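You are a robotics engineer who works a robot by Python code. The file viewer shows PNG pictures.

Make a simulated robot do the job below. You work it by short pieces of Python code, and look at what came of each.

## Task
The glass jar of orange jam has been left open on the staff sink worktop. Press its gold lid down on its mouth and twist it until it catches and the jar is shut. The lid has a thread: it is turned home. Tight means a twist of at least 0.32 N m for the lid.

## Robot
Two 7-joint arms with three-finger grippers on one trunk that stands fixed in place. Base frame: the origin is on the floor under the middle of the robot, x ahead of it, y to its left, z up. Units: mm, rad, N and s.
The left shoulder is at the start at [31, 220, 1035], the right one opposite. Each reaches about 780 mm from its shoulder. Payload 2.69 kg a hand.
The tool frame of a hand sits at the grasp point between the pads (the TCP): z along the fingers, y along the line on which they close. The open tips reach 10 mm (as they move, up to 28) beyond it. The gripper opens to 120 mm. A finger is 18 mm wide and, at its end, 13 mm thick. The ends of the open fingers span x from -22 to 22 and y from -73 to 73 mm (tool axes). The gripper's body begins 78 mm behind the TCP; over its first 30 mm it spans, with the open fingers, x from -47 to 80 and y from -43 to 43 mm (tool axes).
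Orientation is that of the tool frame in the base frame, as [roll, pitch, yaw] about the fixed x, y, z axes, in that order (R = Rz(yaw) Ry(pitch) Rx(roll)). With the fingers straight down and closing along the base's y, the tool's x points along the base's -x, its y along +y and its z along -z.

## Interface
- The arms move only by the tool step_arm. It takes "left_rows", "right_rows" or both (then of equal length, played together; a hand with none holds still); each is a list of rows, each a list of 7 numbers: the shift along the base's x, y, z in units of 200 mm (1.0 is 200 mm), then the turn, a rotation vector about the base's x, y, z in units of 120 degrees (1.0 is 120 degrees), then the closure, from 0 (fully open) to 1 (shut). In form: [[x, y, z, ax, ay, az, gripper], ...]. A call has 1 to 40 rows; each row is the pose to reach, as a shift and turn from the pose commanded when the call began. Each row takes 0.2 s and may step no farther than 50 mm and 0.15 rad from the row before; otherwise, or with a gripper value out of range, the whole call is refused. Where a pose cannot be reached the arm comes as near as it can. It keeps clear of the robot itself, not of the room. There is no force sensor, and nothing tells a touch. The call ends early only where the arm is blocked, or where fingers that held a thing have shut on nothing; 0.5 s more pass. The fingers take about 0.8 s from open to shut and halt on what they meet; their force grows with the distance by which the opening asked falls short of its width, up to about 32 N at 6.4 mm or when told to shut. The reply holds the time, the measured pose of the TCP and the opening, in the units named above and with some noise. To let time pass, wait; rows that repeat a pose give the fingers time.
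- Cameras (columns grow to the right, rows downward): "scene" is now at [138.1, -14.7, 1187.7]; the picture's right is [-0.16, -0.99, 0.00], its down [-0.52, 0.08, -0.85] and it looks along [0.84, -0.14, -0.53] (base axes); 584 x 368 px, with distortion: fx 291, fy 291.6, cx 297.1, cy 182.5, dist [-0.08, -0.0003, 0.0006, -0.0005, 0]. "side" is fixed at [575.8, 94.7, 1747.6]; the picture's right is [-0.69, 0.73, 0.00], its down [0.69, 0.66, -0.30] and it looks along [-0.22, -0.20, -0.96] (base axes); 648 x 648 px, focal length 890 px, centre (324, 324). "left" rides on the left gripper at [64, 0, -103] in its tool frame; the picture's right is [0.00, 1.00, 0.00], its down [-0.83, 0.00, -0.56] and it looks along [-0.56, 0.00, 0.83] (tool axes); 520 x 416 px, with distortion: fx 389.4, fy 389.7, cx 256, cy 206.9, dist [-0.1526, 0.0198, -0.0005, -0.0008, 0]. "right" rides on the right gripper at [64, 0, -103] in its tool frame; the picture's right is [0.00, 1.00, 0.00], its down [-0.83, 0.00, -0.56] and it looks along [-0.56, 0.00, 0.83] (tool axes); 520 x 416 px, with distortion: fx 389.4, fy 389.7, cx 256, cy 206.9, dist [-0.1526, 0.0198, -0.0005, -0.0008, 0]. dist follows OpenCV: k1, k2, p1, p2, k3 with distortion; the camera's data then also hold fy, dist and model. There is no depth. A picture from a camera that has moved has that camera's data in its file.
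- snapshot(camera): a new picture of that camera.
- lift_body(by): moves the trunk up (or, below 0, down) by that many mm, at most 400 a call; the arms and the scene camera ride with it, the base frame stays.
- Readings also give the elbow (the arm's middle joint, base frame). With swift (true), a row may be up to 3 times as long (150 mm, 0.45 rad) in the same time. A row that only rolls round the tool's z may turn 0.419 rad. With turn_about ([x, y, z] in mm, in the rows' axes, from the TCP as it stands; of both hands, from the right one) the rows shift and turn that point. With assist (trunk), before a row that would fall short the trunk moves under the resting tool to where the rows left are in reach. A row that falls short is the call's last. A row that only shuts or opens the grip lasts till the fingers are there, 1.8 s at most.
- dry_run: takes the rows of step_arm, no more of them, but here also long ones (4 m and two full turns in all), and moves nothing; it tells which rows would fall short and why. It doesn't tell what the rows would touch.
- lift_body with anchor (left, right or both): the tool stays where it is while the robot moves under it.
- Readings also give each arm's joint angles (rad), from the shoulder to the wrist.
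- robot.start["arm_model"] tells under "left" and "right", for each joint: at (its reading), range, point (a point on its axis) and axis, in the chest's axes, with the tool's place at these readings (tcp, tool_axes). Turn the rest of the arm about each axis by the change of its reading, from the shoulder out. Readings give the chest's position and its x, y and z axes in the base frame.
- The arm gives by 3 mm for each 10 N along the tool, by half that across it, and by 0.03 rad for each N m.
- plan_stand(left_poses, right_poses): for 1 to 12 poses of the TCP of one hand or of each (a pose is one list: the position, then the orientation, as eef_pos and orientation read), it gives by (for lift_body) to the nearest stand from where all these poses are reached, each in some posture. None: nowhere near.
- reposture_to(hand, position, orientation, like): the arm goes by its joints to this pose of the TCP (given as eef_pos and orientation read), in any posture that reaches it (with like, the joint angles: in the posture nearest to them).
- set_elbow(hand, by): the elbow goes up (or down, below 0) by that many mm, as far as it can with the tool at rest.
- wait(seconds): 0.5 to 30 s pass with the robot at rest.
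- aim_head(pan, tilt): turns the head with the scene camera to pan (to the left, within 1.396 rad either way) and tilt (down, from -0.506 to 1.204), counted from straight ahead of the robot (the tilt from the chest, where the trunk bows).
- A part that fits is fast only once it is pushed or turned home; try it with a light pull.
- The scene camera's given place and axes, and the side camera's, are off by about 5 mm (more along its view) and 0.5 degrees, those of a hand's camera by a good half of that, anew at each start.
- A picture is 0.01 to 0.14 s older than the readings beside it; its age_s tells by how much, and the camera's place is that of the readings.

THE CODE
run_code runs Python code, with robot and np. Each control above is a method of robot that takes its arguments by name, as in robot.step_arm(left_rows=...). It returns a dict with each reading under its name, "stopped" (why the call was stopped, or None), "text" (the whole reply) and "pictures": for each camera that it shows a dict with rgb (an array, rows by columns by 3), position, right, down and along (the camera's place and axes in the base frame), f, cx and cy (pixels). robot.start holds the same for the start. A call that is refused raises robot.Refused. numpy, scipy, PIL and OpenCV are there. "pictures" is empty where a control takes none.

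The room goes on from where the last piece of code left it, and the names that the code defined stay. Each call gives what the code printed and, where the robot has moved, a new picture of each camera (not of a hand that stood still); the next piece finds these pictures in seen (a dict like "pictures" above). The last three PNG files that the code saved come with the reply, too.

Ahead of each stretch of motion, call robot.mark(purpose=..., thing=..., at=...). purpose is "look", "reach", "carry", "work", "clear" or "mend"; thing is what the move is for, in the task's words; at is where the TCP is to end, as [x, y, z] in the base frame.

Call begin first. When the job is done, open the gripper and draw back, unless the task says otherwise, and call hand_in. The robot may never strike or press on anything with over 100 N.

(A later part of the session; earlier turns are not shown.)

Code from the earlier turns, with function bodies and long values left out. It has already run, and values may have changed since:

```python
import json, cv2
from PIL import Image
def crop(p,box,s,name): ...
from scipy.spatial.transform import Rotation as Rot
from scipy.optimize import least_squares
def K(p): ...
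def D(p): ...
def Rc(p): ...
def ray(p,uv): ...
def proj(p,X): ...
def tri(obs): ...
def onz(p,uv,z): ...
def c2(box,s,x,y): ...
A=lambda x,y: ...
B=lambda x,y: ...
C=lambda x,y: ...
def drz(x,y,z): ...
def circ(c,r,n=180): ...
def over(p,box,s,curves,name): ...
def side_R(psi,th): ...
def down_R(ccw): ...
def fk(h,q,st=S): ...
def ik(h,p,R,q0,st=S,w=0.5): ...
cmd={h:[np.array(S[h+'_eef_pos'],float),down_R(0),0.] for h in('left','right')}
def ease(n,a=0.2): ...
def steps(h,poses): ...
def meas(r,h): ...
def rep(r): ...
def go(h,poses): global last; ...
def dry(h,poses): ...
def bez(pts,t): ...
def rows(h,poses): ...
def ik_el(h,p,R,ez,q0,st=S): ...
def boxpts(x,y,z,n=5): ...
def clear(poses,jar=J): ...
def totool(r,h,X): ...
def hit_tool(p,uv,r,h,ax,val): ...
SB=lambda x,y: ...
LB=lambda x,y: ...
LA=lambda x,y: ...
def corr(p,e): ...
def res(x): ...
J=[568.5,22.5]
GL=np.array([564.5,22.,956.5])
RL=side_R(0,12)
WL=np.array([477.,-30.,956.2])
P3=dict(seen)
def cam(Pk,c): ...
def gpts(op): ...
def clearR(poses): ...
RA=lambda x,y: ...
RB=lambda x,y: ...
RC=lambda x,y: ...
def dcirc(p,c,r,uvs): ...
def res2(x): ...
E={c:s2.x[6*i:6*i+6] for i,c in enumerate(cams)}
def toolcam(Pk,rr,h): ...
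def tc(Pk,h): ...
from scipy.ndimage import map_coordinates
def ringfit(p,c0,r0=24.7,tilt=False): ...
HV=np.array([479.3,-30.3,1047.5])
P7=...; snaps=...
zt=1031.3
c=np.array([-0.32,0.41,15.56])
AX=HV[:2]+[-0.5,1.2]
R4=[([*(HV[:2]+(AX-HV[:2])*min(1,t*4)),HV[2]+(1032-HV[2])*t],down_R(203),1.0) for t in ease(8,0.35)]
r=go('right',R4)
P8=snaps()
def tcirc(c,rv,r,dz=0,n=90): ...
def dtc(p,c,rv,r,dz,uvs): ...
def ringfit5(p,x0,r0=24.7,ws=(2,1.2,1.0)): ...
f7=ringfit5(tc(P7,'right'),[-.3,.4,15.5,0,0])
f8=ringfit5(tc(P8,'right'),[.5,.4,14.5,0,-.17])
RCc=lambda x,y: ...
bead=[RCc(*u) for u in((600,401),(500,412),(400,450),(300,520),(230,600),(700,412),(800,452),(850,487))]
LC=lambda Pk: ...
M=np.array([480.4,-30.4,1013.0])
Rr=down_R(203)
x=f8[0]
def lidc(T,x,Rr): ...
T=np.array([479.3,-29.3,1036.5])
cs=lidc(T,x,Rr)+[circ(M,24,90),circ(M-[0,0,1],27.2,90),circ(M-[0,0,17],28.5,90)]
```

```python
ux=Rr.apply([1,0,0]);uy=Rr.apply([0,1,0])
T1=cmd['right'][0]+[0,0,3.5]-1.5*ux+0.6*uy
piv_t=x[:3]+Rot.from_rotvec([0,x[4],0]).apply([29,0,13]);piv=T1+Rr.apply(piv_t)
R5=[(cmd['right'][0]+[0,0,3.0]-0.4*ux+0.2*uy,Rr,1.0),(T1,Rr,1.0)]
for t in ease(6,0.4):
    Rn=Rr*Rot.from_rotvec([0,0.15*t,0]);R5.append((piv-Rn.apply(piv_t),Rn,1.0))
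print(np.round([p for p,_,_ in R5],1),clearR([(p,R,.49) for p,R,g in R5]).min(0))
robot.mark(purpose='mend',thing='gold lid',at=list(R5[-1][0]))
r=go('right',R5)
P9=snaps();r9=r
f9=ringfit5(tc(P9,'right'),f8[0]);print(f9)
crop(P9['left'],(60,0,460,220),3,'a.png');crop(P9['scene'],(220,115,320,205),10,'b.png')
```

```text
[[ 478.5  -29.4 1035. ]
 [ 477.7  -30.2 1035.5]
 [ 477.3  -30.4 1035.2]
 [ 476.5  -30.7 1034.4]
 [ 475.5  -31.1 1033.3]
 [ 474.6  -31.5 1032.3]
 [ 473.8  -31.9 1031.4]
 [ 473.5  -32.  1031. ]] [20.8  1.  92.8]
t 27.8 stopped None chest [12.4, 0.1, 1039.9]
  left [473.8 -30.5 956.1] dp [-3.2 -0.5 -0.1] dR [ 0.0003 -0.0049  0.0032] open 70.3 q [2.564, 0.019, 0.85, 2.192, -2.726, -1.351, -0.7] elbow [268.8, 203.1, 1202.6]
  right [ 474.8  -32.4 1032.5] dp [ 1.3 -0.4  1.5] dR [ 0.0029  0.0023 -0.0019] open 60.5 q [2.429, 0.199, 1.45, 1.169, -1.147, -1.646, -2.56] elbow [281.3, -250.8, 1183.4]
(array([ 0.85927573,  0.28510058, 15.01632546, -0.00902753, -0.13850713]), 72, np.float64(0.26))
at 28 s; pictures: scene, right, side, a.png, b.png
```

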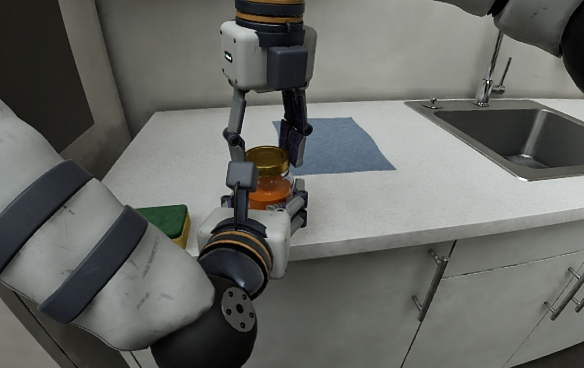

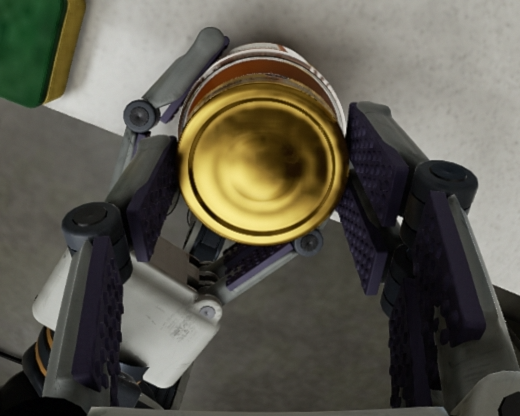

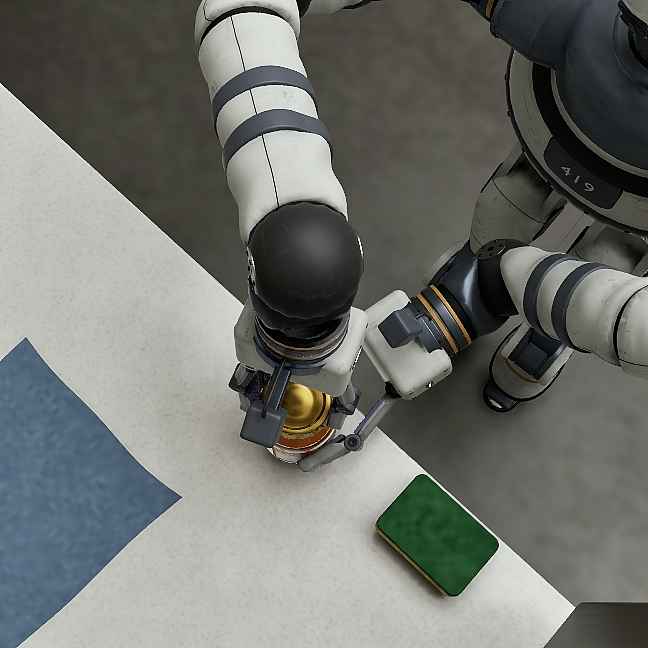

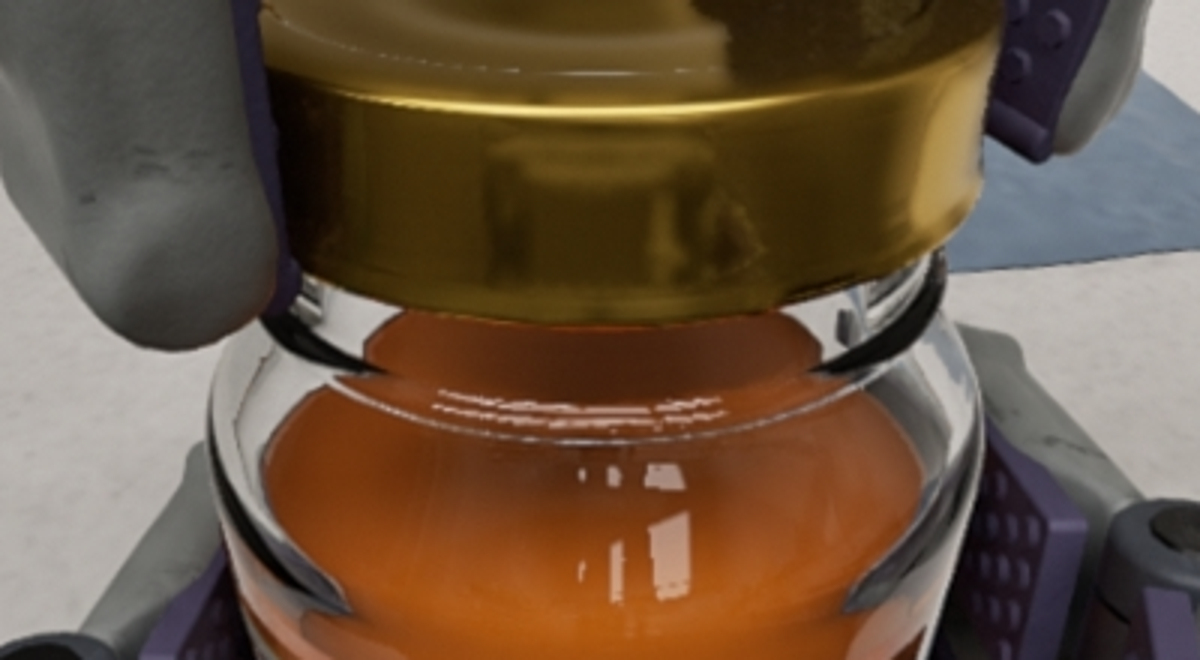

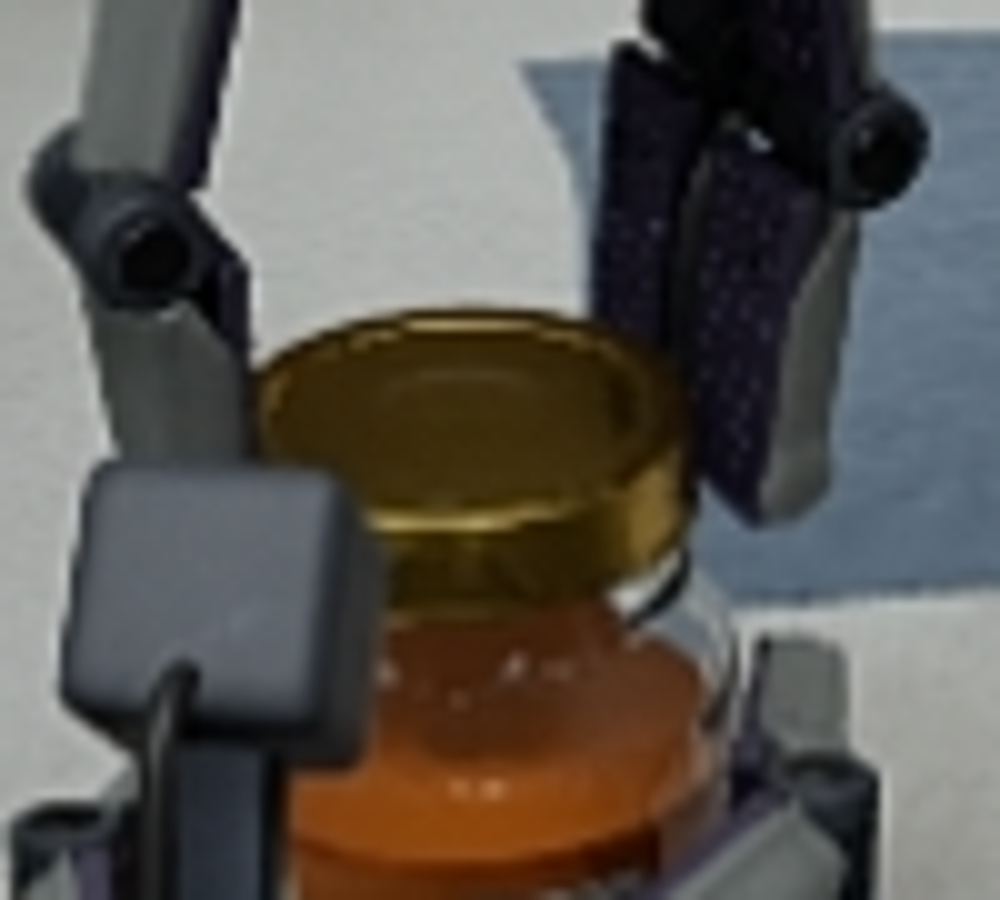

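```python
T0=cmd['right'][0];R0=cmd['right'][1]
T2=np.array([*AX,1032.0])-0.5*ux+0.4*uy
R6=[(T0+0.8*ux,R0,0.43),(T0+0.8*ux,R0,0.43)]
for t in ease(4,0.4):
    R6.append(((T0+0.8*ux)*(1-t)+T2*t,Rr*Rot.from_rotvec([0,0.15*(1-t),0]),0.43))
R6=[(T0,R0,0.43)]+R6[2:]
robot.mark(purpose='mend',thing='gold lid',at=list(T2))
r=go('right',R6)
P10=snaps();r10=r
f10=ringfit5(tc(P10,'right'),[0,.4,15.5,0,0],ws=(3,2,1.2,1));print(f10,ringfit(tc(P10,'right'),[0,0,16]))
crop(P10['left'],(60,0,460,220),3,'a.png');crop(P10['scene'],(220,115,320,205),10,'b.png')
```

```text
t 29.9 stopped None chest [12.6, 0.1, 1039.8]
  left [474.3 -30.3 956. ] dp [-2.7 -0.3 -0.2] dR [0.0013 0.0052 0.0022] open 70.3 q [2.567, 0.023, 0.853, 2.19, -2.717, -1.342, -0.705] elbow [269.1, 205.9, 1203.3]
  right [ 478.5  -29.1 1032.2] dp [0.  0.6 0.2] dR [ 0.0033  0.0014 -0.0034] open 68.3 q [2.395, 0.035, 1.424, 0.843, -1.096, -1.819, -2.71] elbow [288.2, -204.0, 1173.1]
(array([-2.19558868,  1.23957516, 14.83692167, -0.01686724,  0.00059796]), 72, np.float64(0.17)) (array([-2.11,  1.27, 14.69]), 72, np.float64(0.17))
at 30 s; pictures: scene, right, side, a.png, b.png
```

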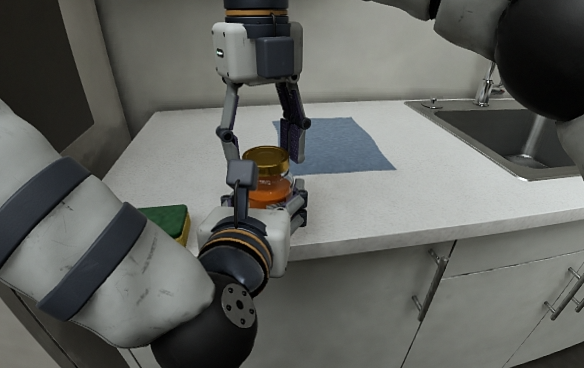

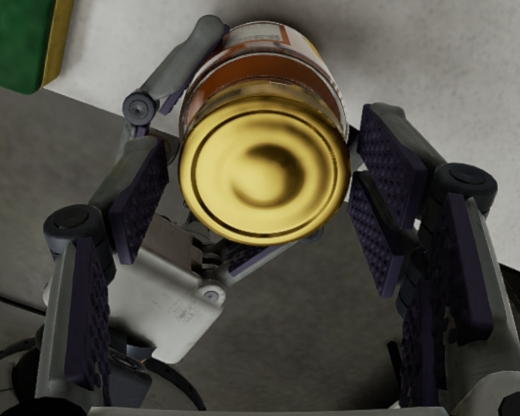

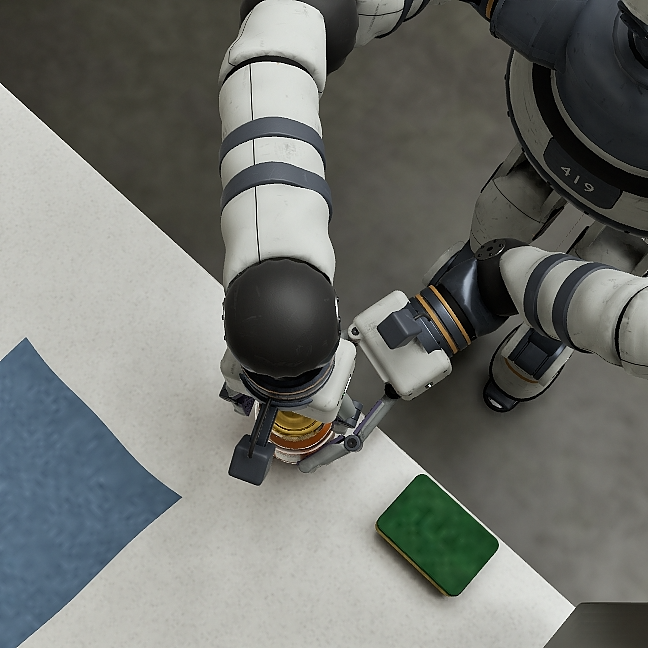

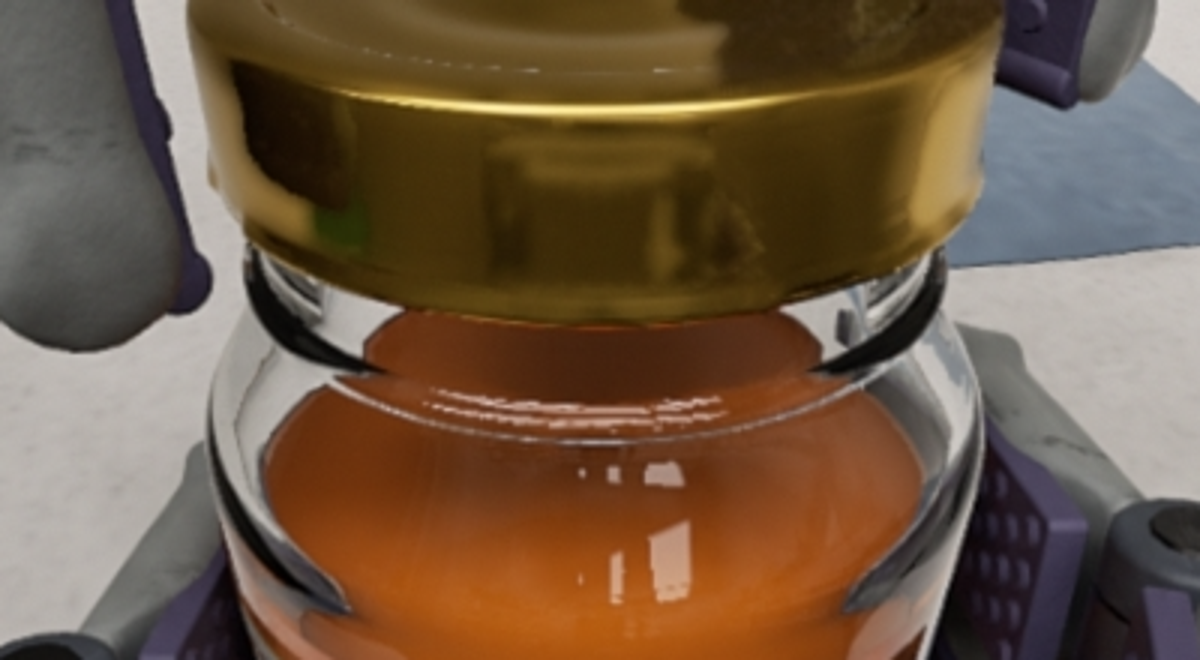

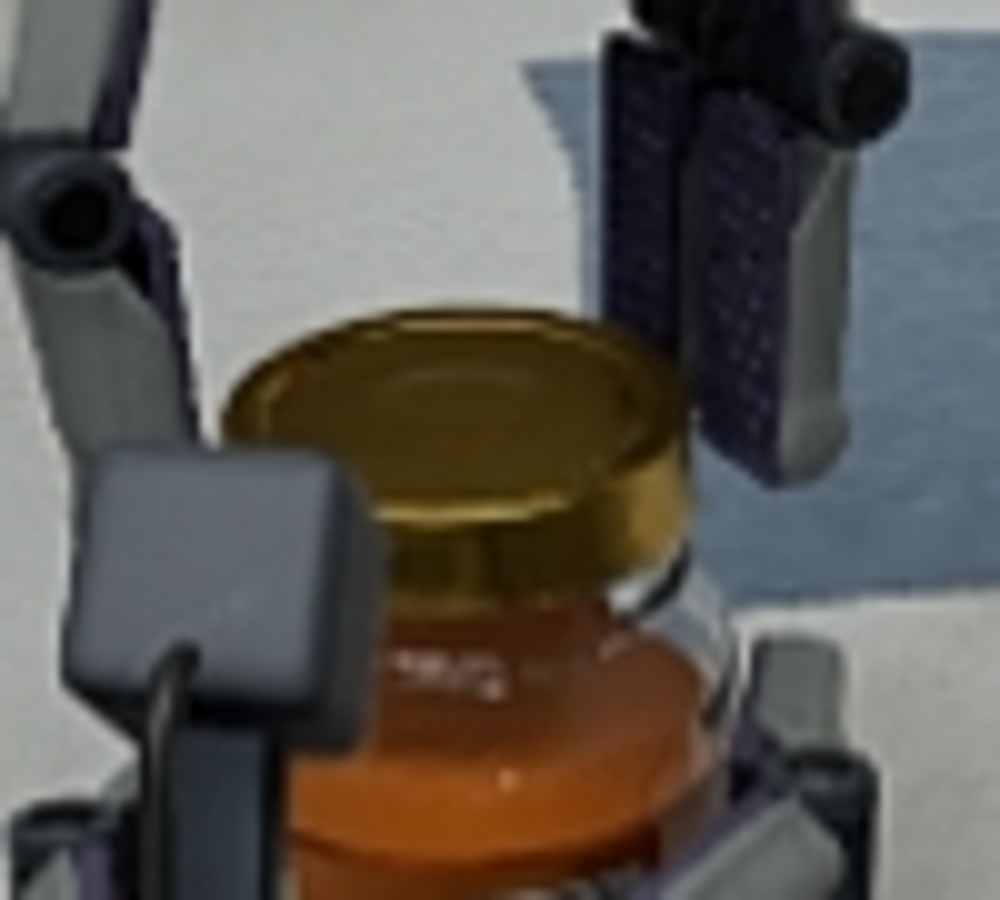

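```python
T3=T2-1.8*ux+0.85*uy
T4=T3-[0,0,3.0]
R7=[(T3,Rr,0.46),(T3,Rr,1.0),(T4,Rr,1.0)]+[(T4,down_R(203-270*t),1.0) for t in ease(23,0.15)]
print(clearR([(p,R,.49) for p,R,g in R7]).min(0),steps('right',R7));t=robot.dry_run(right_rows=rows('right',R7))['text'];print(t)
if t.startswith('every'):
    robot.mark(purpose='work',thing='gold lid',at=list(T4))
    r=go('right',R7)
    P11=snaps();r11=r
    print(ringfit5(tc(P11,'right'),[0,.4,15.5,0,0],ws=(3,2,1.2,1)))
    Image.fromarray(np.hstack([P10['left']['rgb'],P11['left']['rgb']])).resize((1560,624),Image.BICUBIC).save('a.png')
    Image.fromarray(np.hstack([P10['right']['rgb'][40:260,160:370],P11['right']['rgb'][40:260,160:370]])).resize((1680,880),Image.BICUBIC).save('b.png')
```

```text
[14.5  0.  94. ] (np.float64(3.0), 0.22954381270868932)
every row is in reach
t 35.8 stopped None chest [12.3, -0.6, 1040.4]
  left [473.9 -30.4 956. ] dp [-3.1 -0.4 -0.2] dR [ 0.0016  0.002  -0.0157] open 70.3 q [2.562, 0.03, 0.841, 2.197, -2.745, -1.332, -0.7] elbow [267.5, 205.3, 1205.7]
  right [ 478.2  -31.4 1029.3] dp [ 1.  -0.3  0.3] dR [-0.0043 -0.0001  0.0228] open 60.4 q [2.628, -0.066, 0.812, 0.878, -0.525, -1.597, 1.791] elbow [257.5, -182.0, 1218.6]
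(array([-0.05897513, -0.70755409, 14.68166045, -0.11810658, -0.03478404]), 25, np.float64(0.11))
at 36 s; pictures: scene, right, side, a.png, b.png
```

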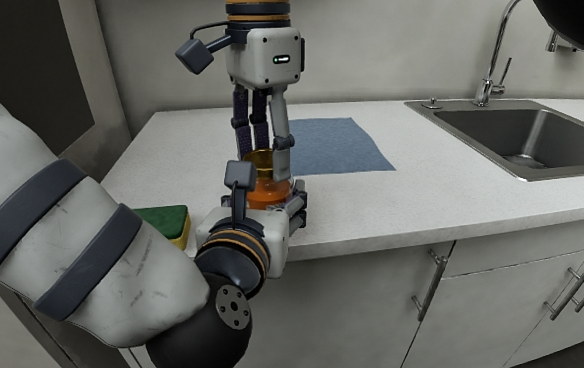

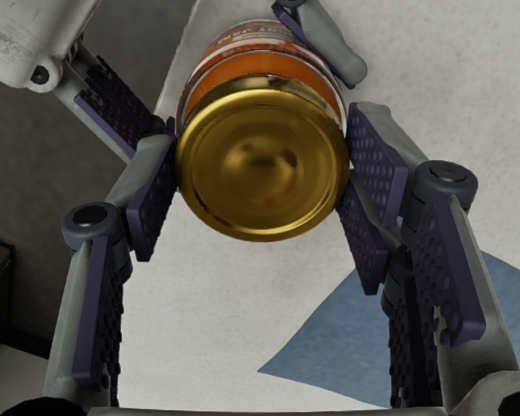

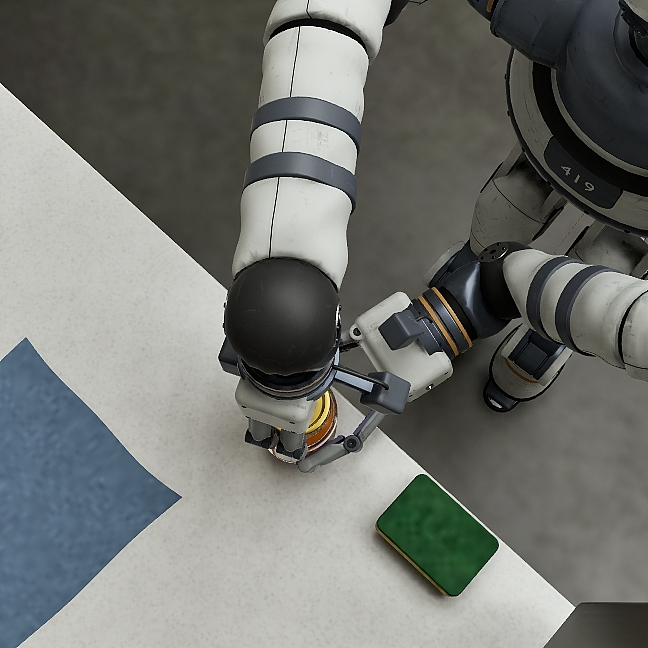

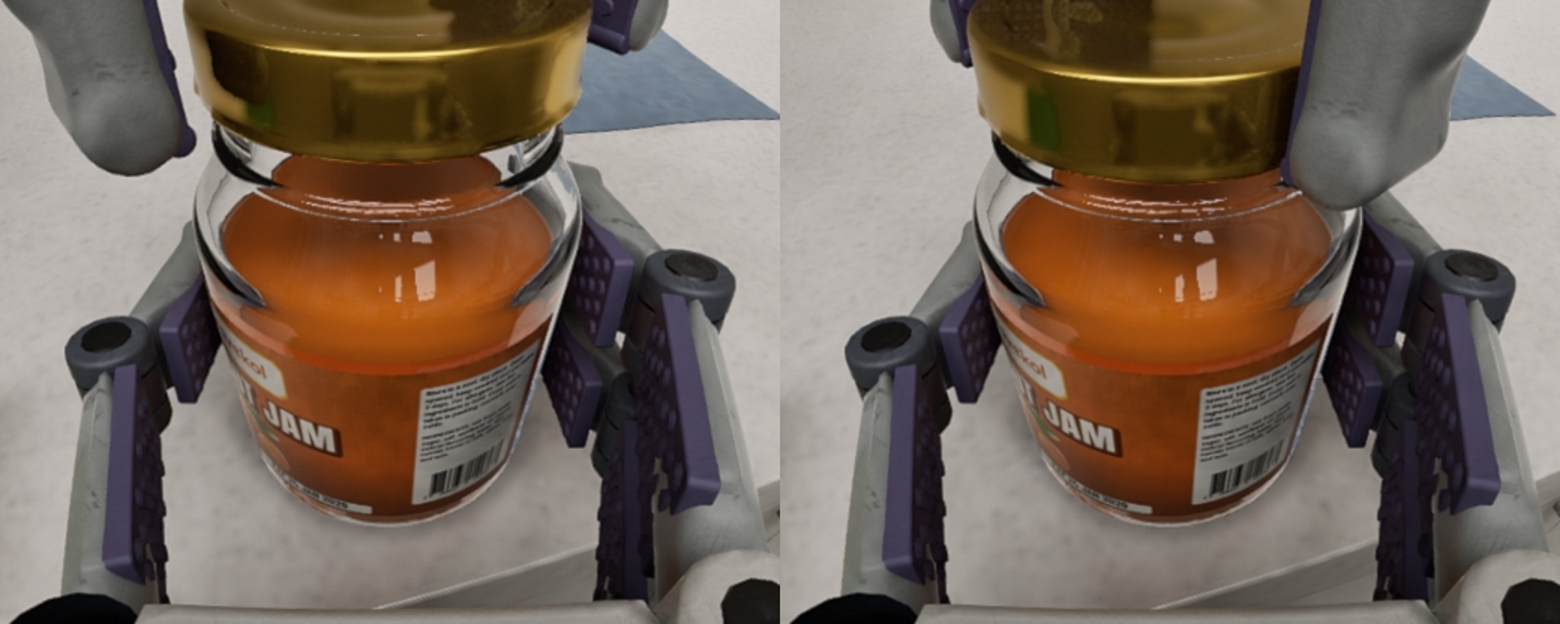

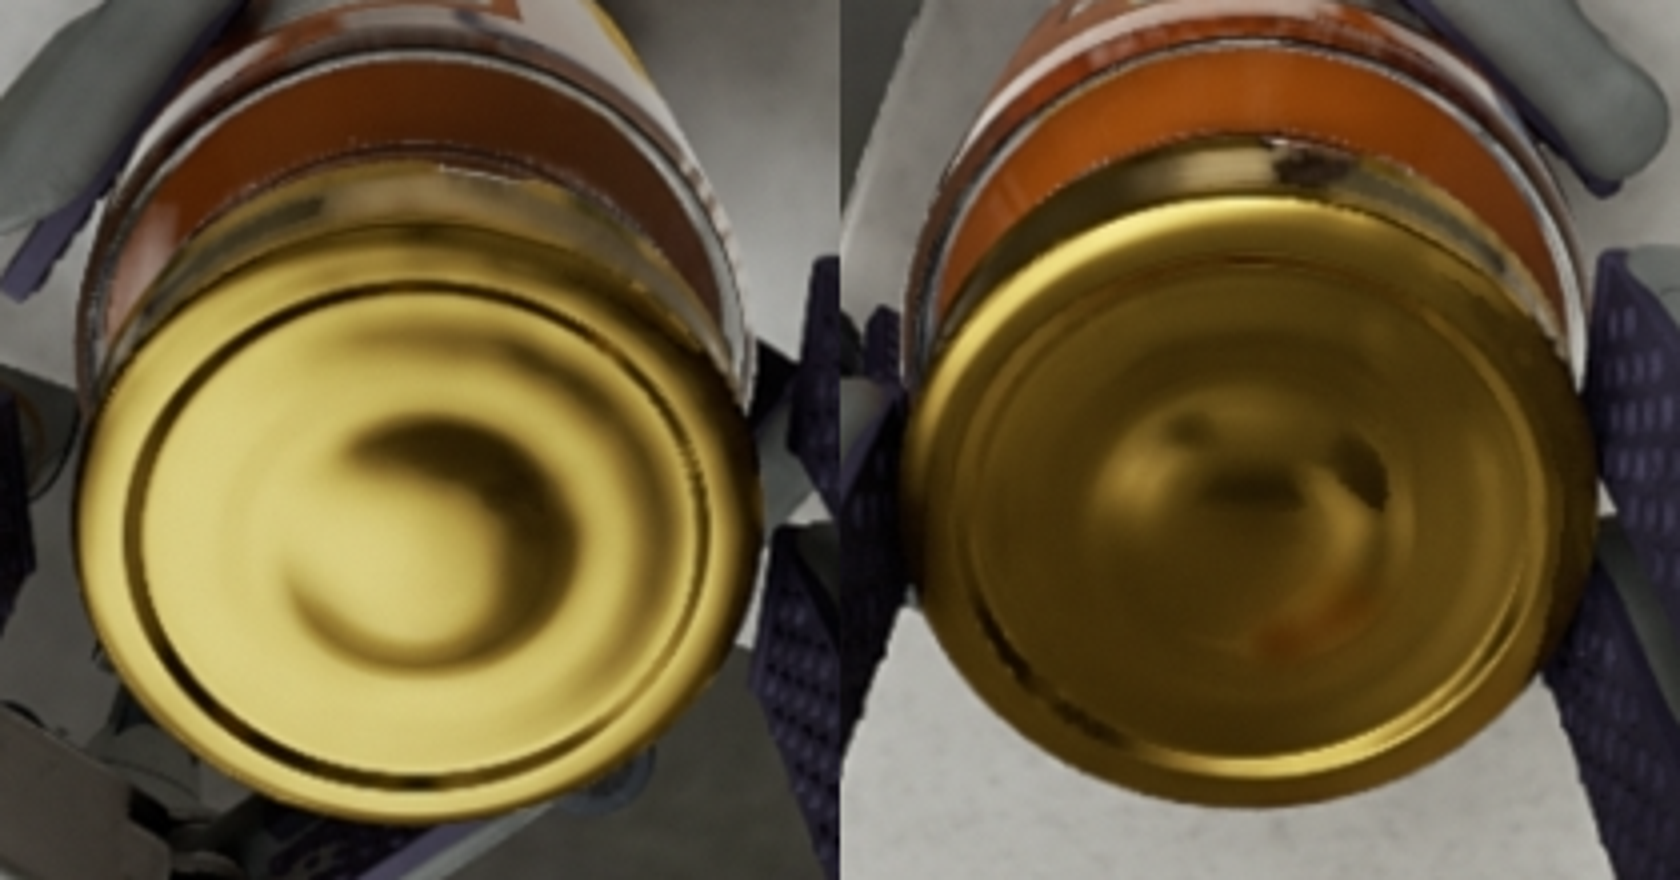

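```python
Re=cmd['right'][1]
robot.mark(purpose='work',thing='gold lid',at=list(T4+[0,0,4]))
r=go('right',[(T4+[0,0,2],Re,1.0),(T4+[0,0,4],Re,1.0)])
P12=snaps();r12=r
Image.fromarray(np.hstack([P11['left']['rgb'][:360,100:420],P12['left']['rgb'][:360,100:420]])).resize((1600,900),Image.BICUBIC).save('a.png')
def shift(a,b,box):
    t=a[box[1]:box[3],box[0]:box[2]];m=cv2.matchTemplate(b[box[1]-20:box[3]+20,box[0]-10:box[2]+10],t,cv2.TM_CCOEFF_NORMED);l=cv2.minMaxLoc(m)[3];return l[0]-10,l[1]-20
print('lid',shift(P11['left']['rgb'],P12['left']['rgb'],(135,30,320,115)),'label',shift(P11['left']['rgb'],P12['left']['rgb'],(170,250,340,335)))
```

```text
t 36.6 stopped None chest [12.4, -0.6, 1040.4]
  left [474.4 -30.8 957.3] dp [-2.6 -0.8  1.1] dR [ 0.0012  0.0031 -0.0146] open 70.3 q [2.564, 0.031, 0.843, 2.196, -2.742, -1.33, -0.702] elbow [268.0, 207.4, 1207.4]
  right [ 478.7  -32.3 1029.7] dp [ 1.5 -1.2 -3.3] dR [-0.0051  0.0017  0.0228] open 60.4 q [2.628, -0.07, 0.812, 0.867, -0.524, -1.604, 1.787] elbow [253.5, -176.3, 1215.5]
lid (0, 0) label (0, 0)
at 37 s; pictures: scene, side, a.png
```

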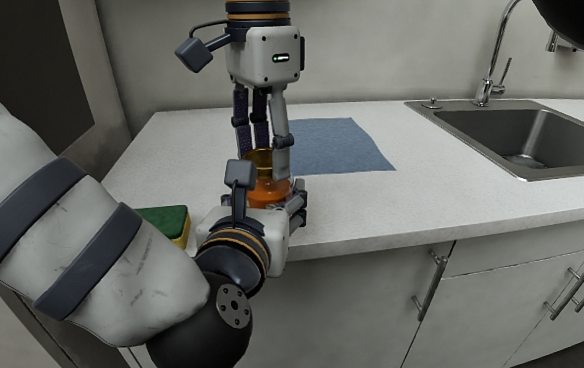

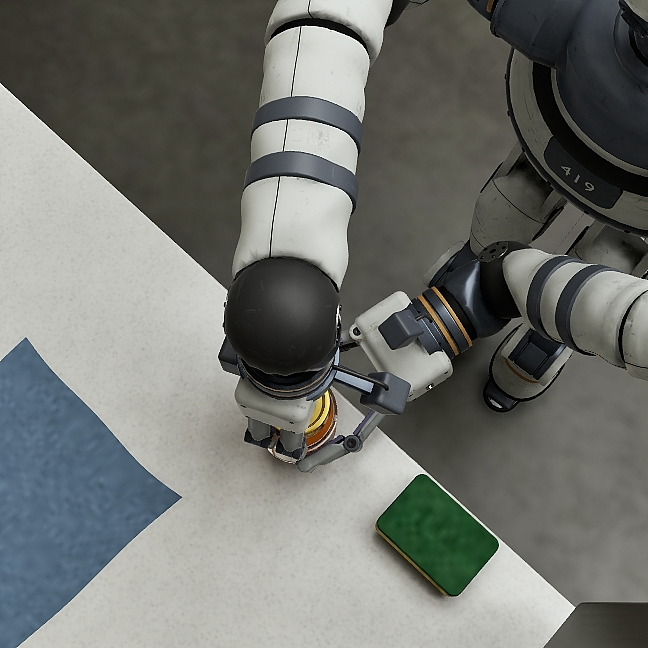

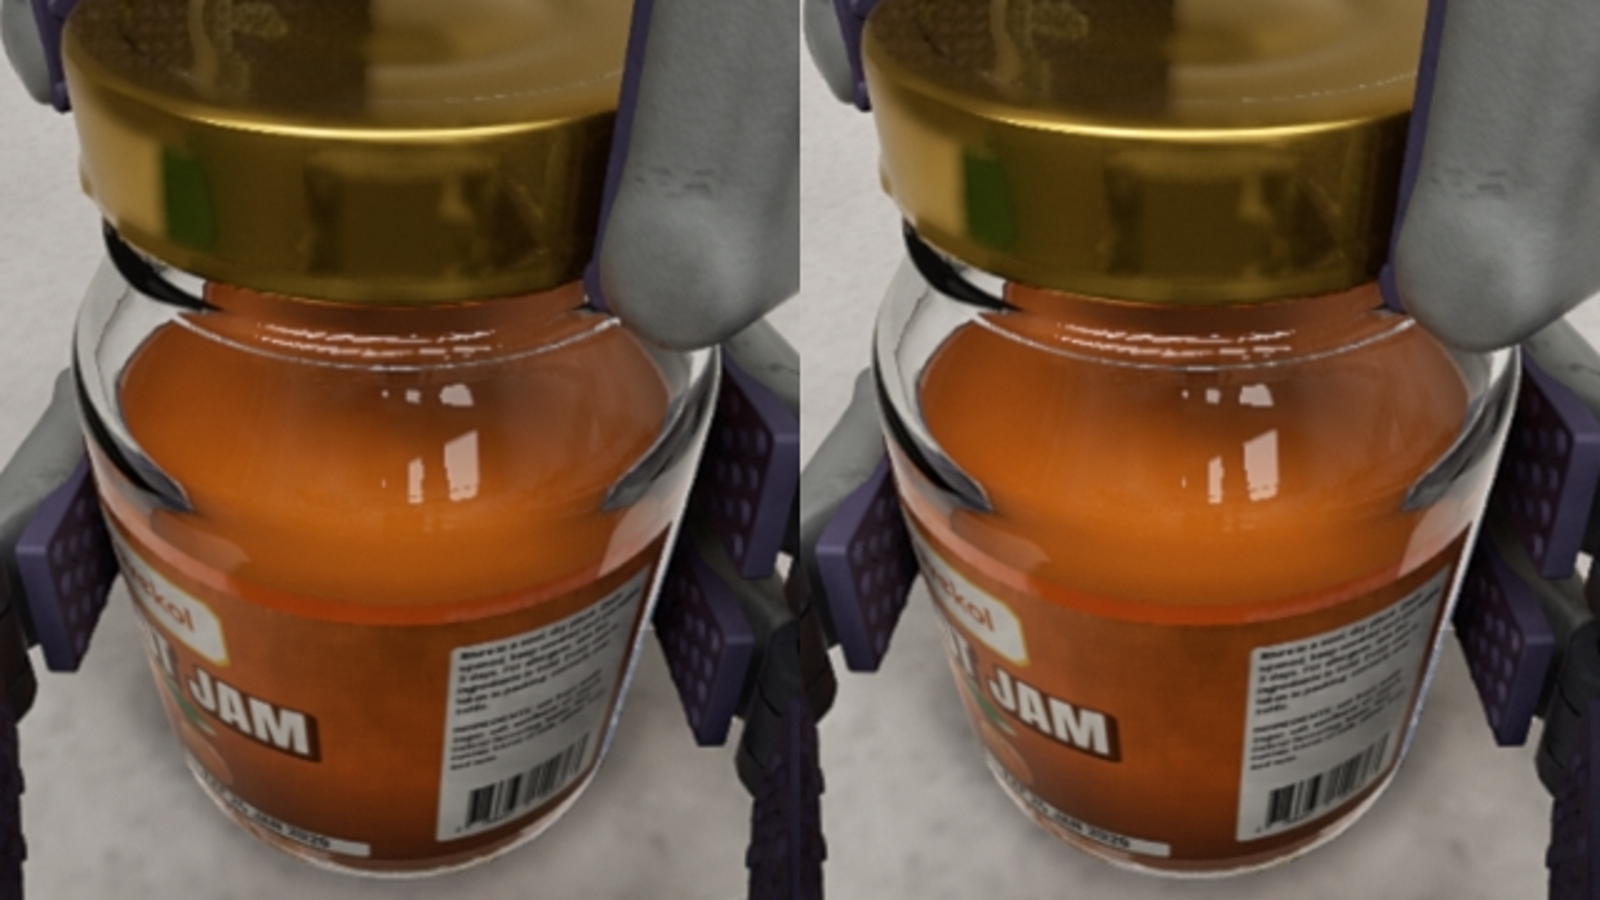

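```python
T5=cmd['right'][0].copy();END=np.array([430.,-180,1090])
R8=[(T5,Re,0.33)]+[(bez([T5,T5+[0,-3,30],[470,-80,1075],END],t),Re,0.33*(1-max(0,(t-.3)/.7))) for t in ease(11,0.3)]
print(clearR(R8).T);t=robot.dry_run(right_rows=rows('right',R8))['text'];print(t)
if t.startswith('every'):
    robot.mark(purpose='clear',thing='gold lid',at=list(END))
    r=go('right',R8)
    P13=snaps();r13=r
    crop(P13['left'],(0,0,520,416),2,'a.png')
```

```text
[[ 18.7  20.9  25.9  30.5  38.   46.1  59.9  77.4  88.7  98.  107.6 112.2]
 [  8.9   8.8   9.8  14.9  21.8  30.   37.8  45.5  57.5  74.8  91.2  97.9]
 [101.1 103.5 109.9 117.9 125.8 134.  141.8 149.3 156.9 164.1 169.5 171.4]]
every row is in reach
t 39.9 stopped None chest [13.3, 0.2, 1039.2]
  left [475.3 -29.8 955.8] dp [-1.7  0.2 -0.4] dR [0.0013 0.0052 0.0042] open 70.3 q [2.569, 0.024, 0.853, 2.192, -2.716, -1.34, -0.705] elbow [268.2, 206.5, 1205.7]
  right [ 431.1 -179.1 1088.3] dp [ 1.1  0.9 -1.7] dR [-0.0005  0.0037  0.0038] open 118.4 q [2.923, 0.333, 0.724, 1.253, -0.578, -1.646, 1.682] elbow [192.7, -298.6, 1265.0]
at 40 s; pictures: scene, right, side, a.png
```

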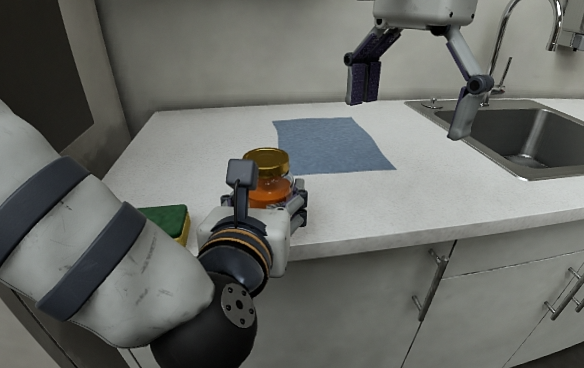

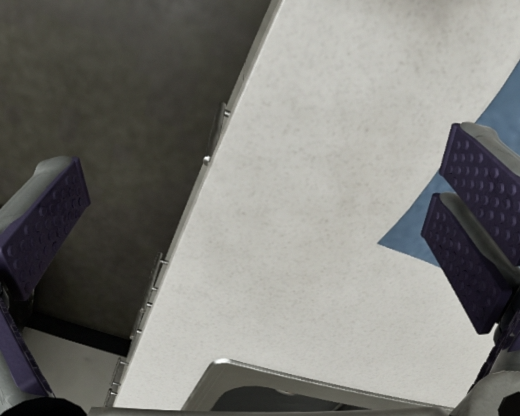

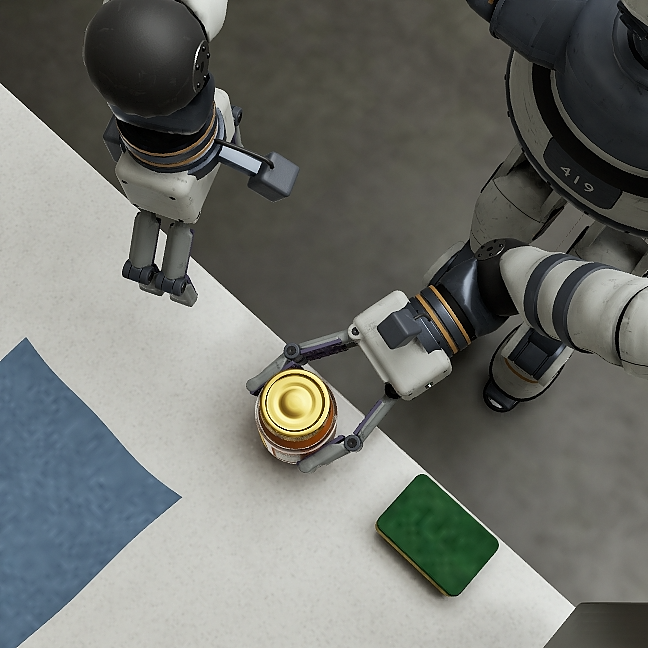

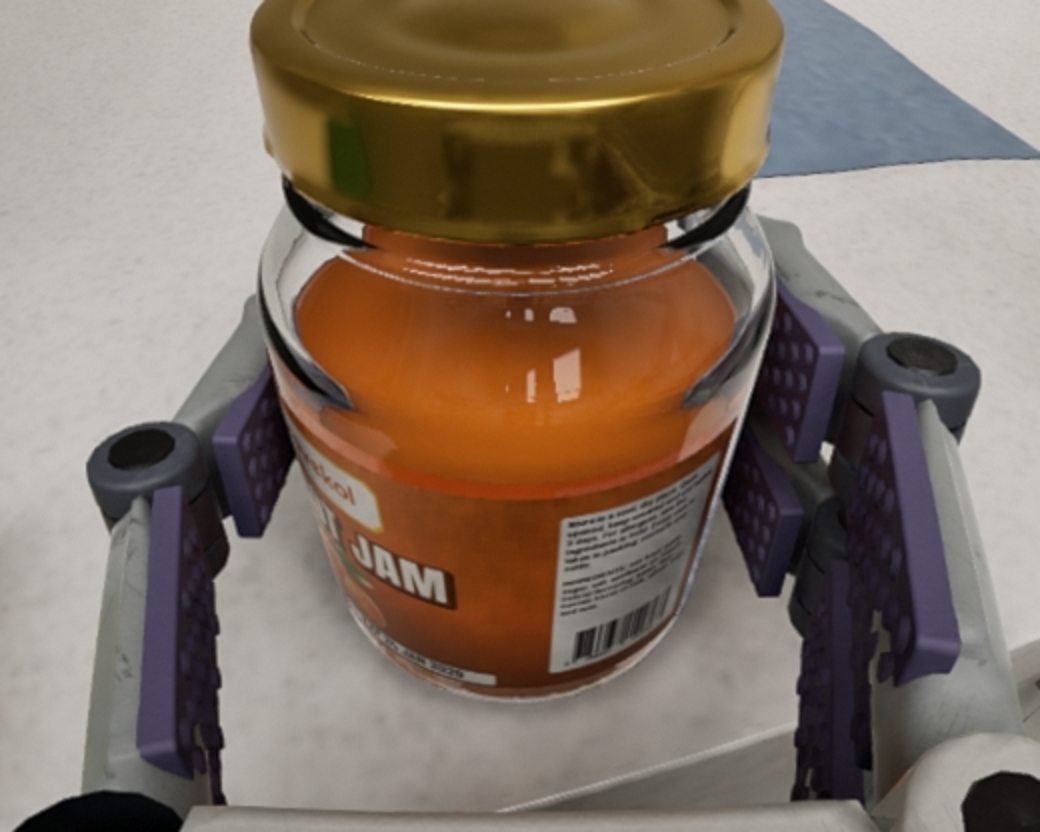

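```python
GB=GL-[0,0,0.3]
L4=[(bez([WL,WL+[8,0,20],GB+[-5,-6,20],GB],t),side_R(-15*(1-(3*t*t-2*t**3)),12),1.0) for t in ease(13,0.3)]
LE=np.array([455.,25,1030])
L5=[(GB,RL,0.17)]+[(bez([GB,GB+[-35,0,8],[490,22,1000],LE],t),RL,0.17*(1-min(1,max(0,(t-.55)/.35)))) for t in ease(10,0.3)]
print(clear([(p,R,.41) for p,R,g in L4]),clear(L5,J))
t=robot.dry_run(left_rows=rows('left',L4+L5))['text'];print(t)
if t.startswith('every') and clear(L5,J).min()>8:
    robot.mark(purpose='carry',thing='glass jar of orange jam',at=list(GB))
    r=go('left',L4)
    if not r['stopped'] and abs(r['left_eef_pos'][2]-GB[2])<2 and r['left_opening']>68:
        robot.mark(purpose='clear',thing='glass jar of orange jam',at=list(LE))
        r=go('left',L5)
        P14=snaps()
        crop(P14['left'],(160,0,360,240),4,'a.png')
```

```text
[16.  16.4  0. ] [12.4 16.4 13.3]
every row is in reach
t 42.9 stopped None chest [13.5, 0.2, 1039.0]
  left [566.2  23.3 956.1] dp [ 1.7  1.3 -0.1] dR [0.0005 0.0024 0.0025] open 70.3 q [2.506, 0.023, 0.766, 1.881, -2.581, -1.251, -0.78] elbow [280.3, 206.8, 1186.3]
  right [ 431.3 -179.2 1088.3] dp [ 1.3  0.8 -1.7] dR [-0.0023  0.0029  0.0038] open 118.4 q [2.923, 0.332, 0.723, 1.251, -0.578, -1.648, 1.682] elbow [195.6, -297.3, 1267.9]
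t 46.1 stopped None chest [11.1, -0.5, 1040.5]
  left [ 456.3   27.  1031.6] dp [1.3 2.  1.6] dR [-0.0012  0.0024 -0.0045] open 118.7 q [2.735, 0.15, 1.035, 2.274, -2.34, -1.489, -0.845] elbow [233.2, 238.8, 1248.0]
  right [ 431.2 -179.5 1088.1] dp [ 1.2  0.5 -1.9] dR [-0.0023  0.0029  0.0038] open 118.4 q [2.906, 0.346, 0.754, 1.253, -0.602, -1.656, 1.698] elbow [194.5, -301.0, 1264.9]
at 46 s; pictures: scene, left, side, a.png
```

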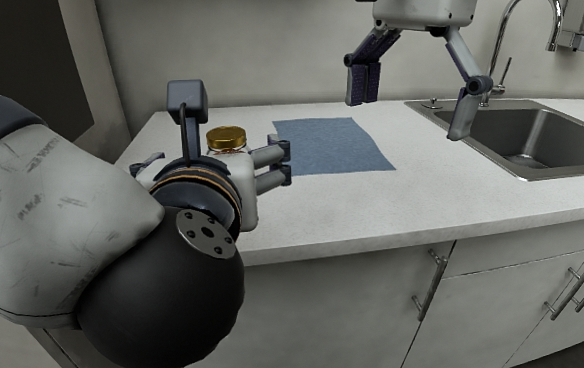

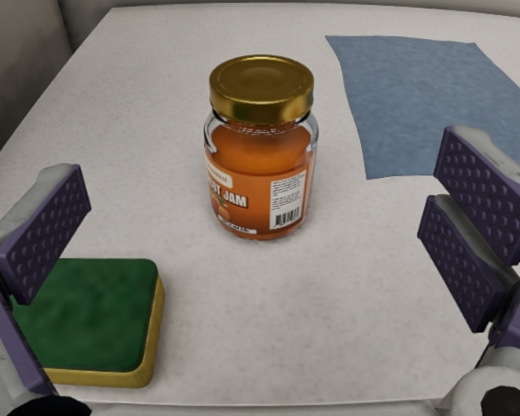

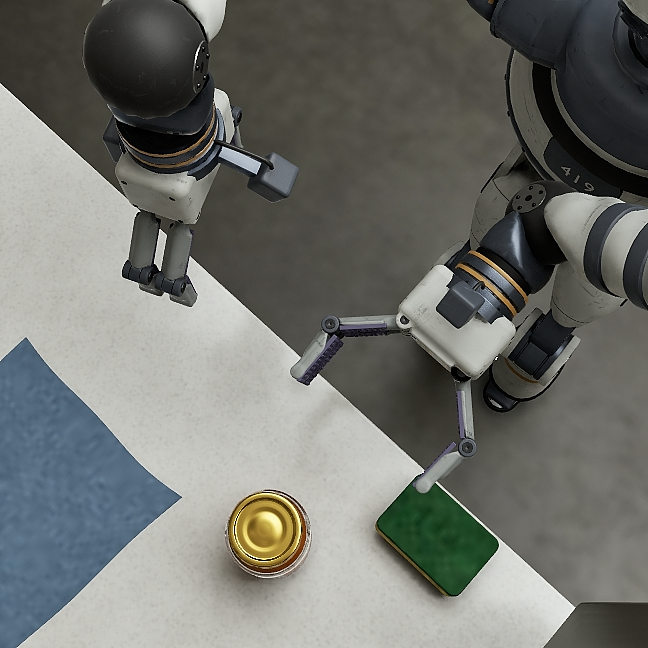

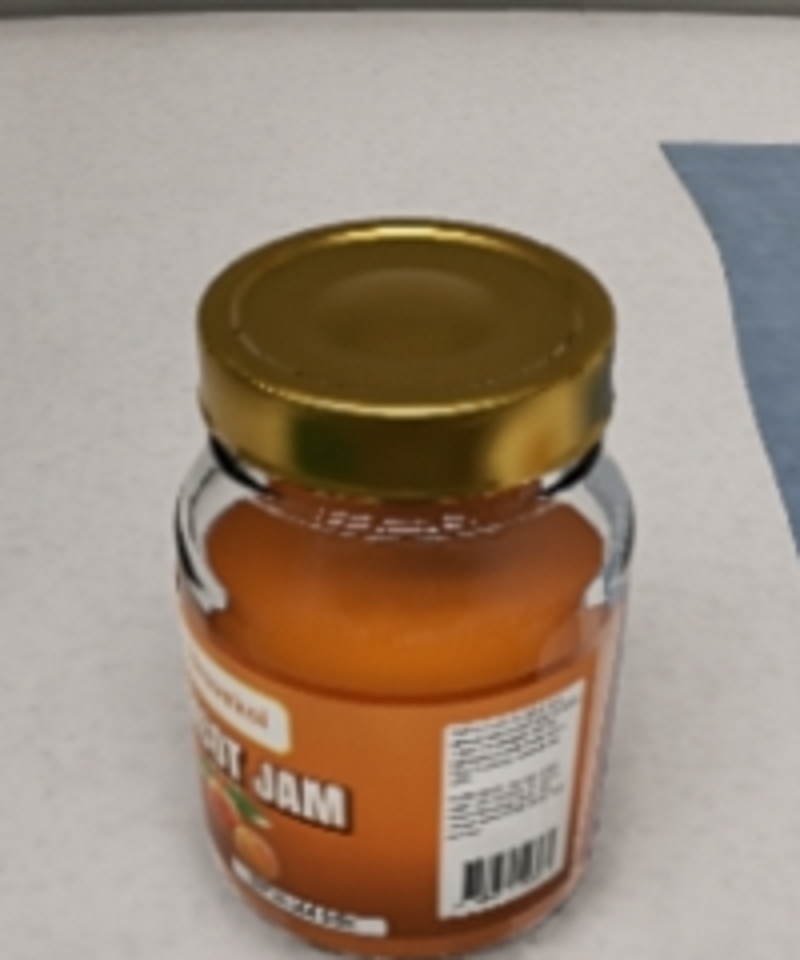

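Request:
hand_in()

```text
Handed in.
```

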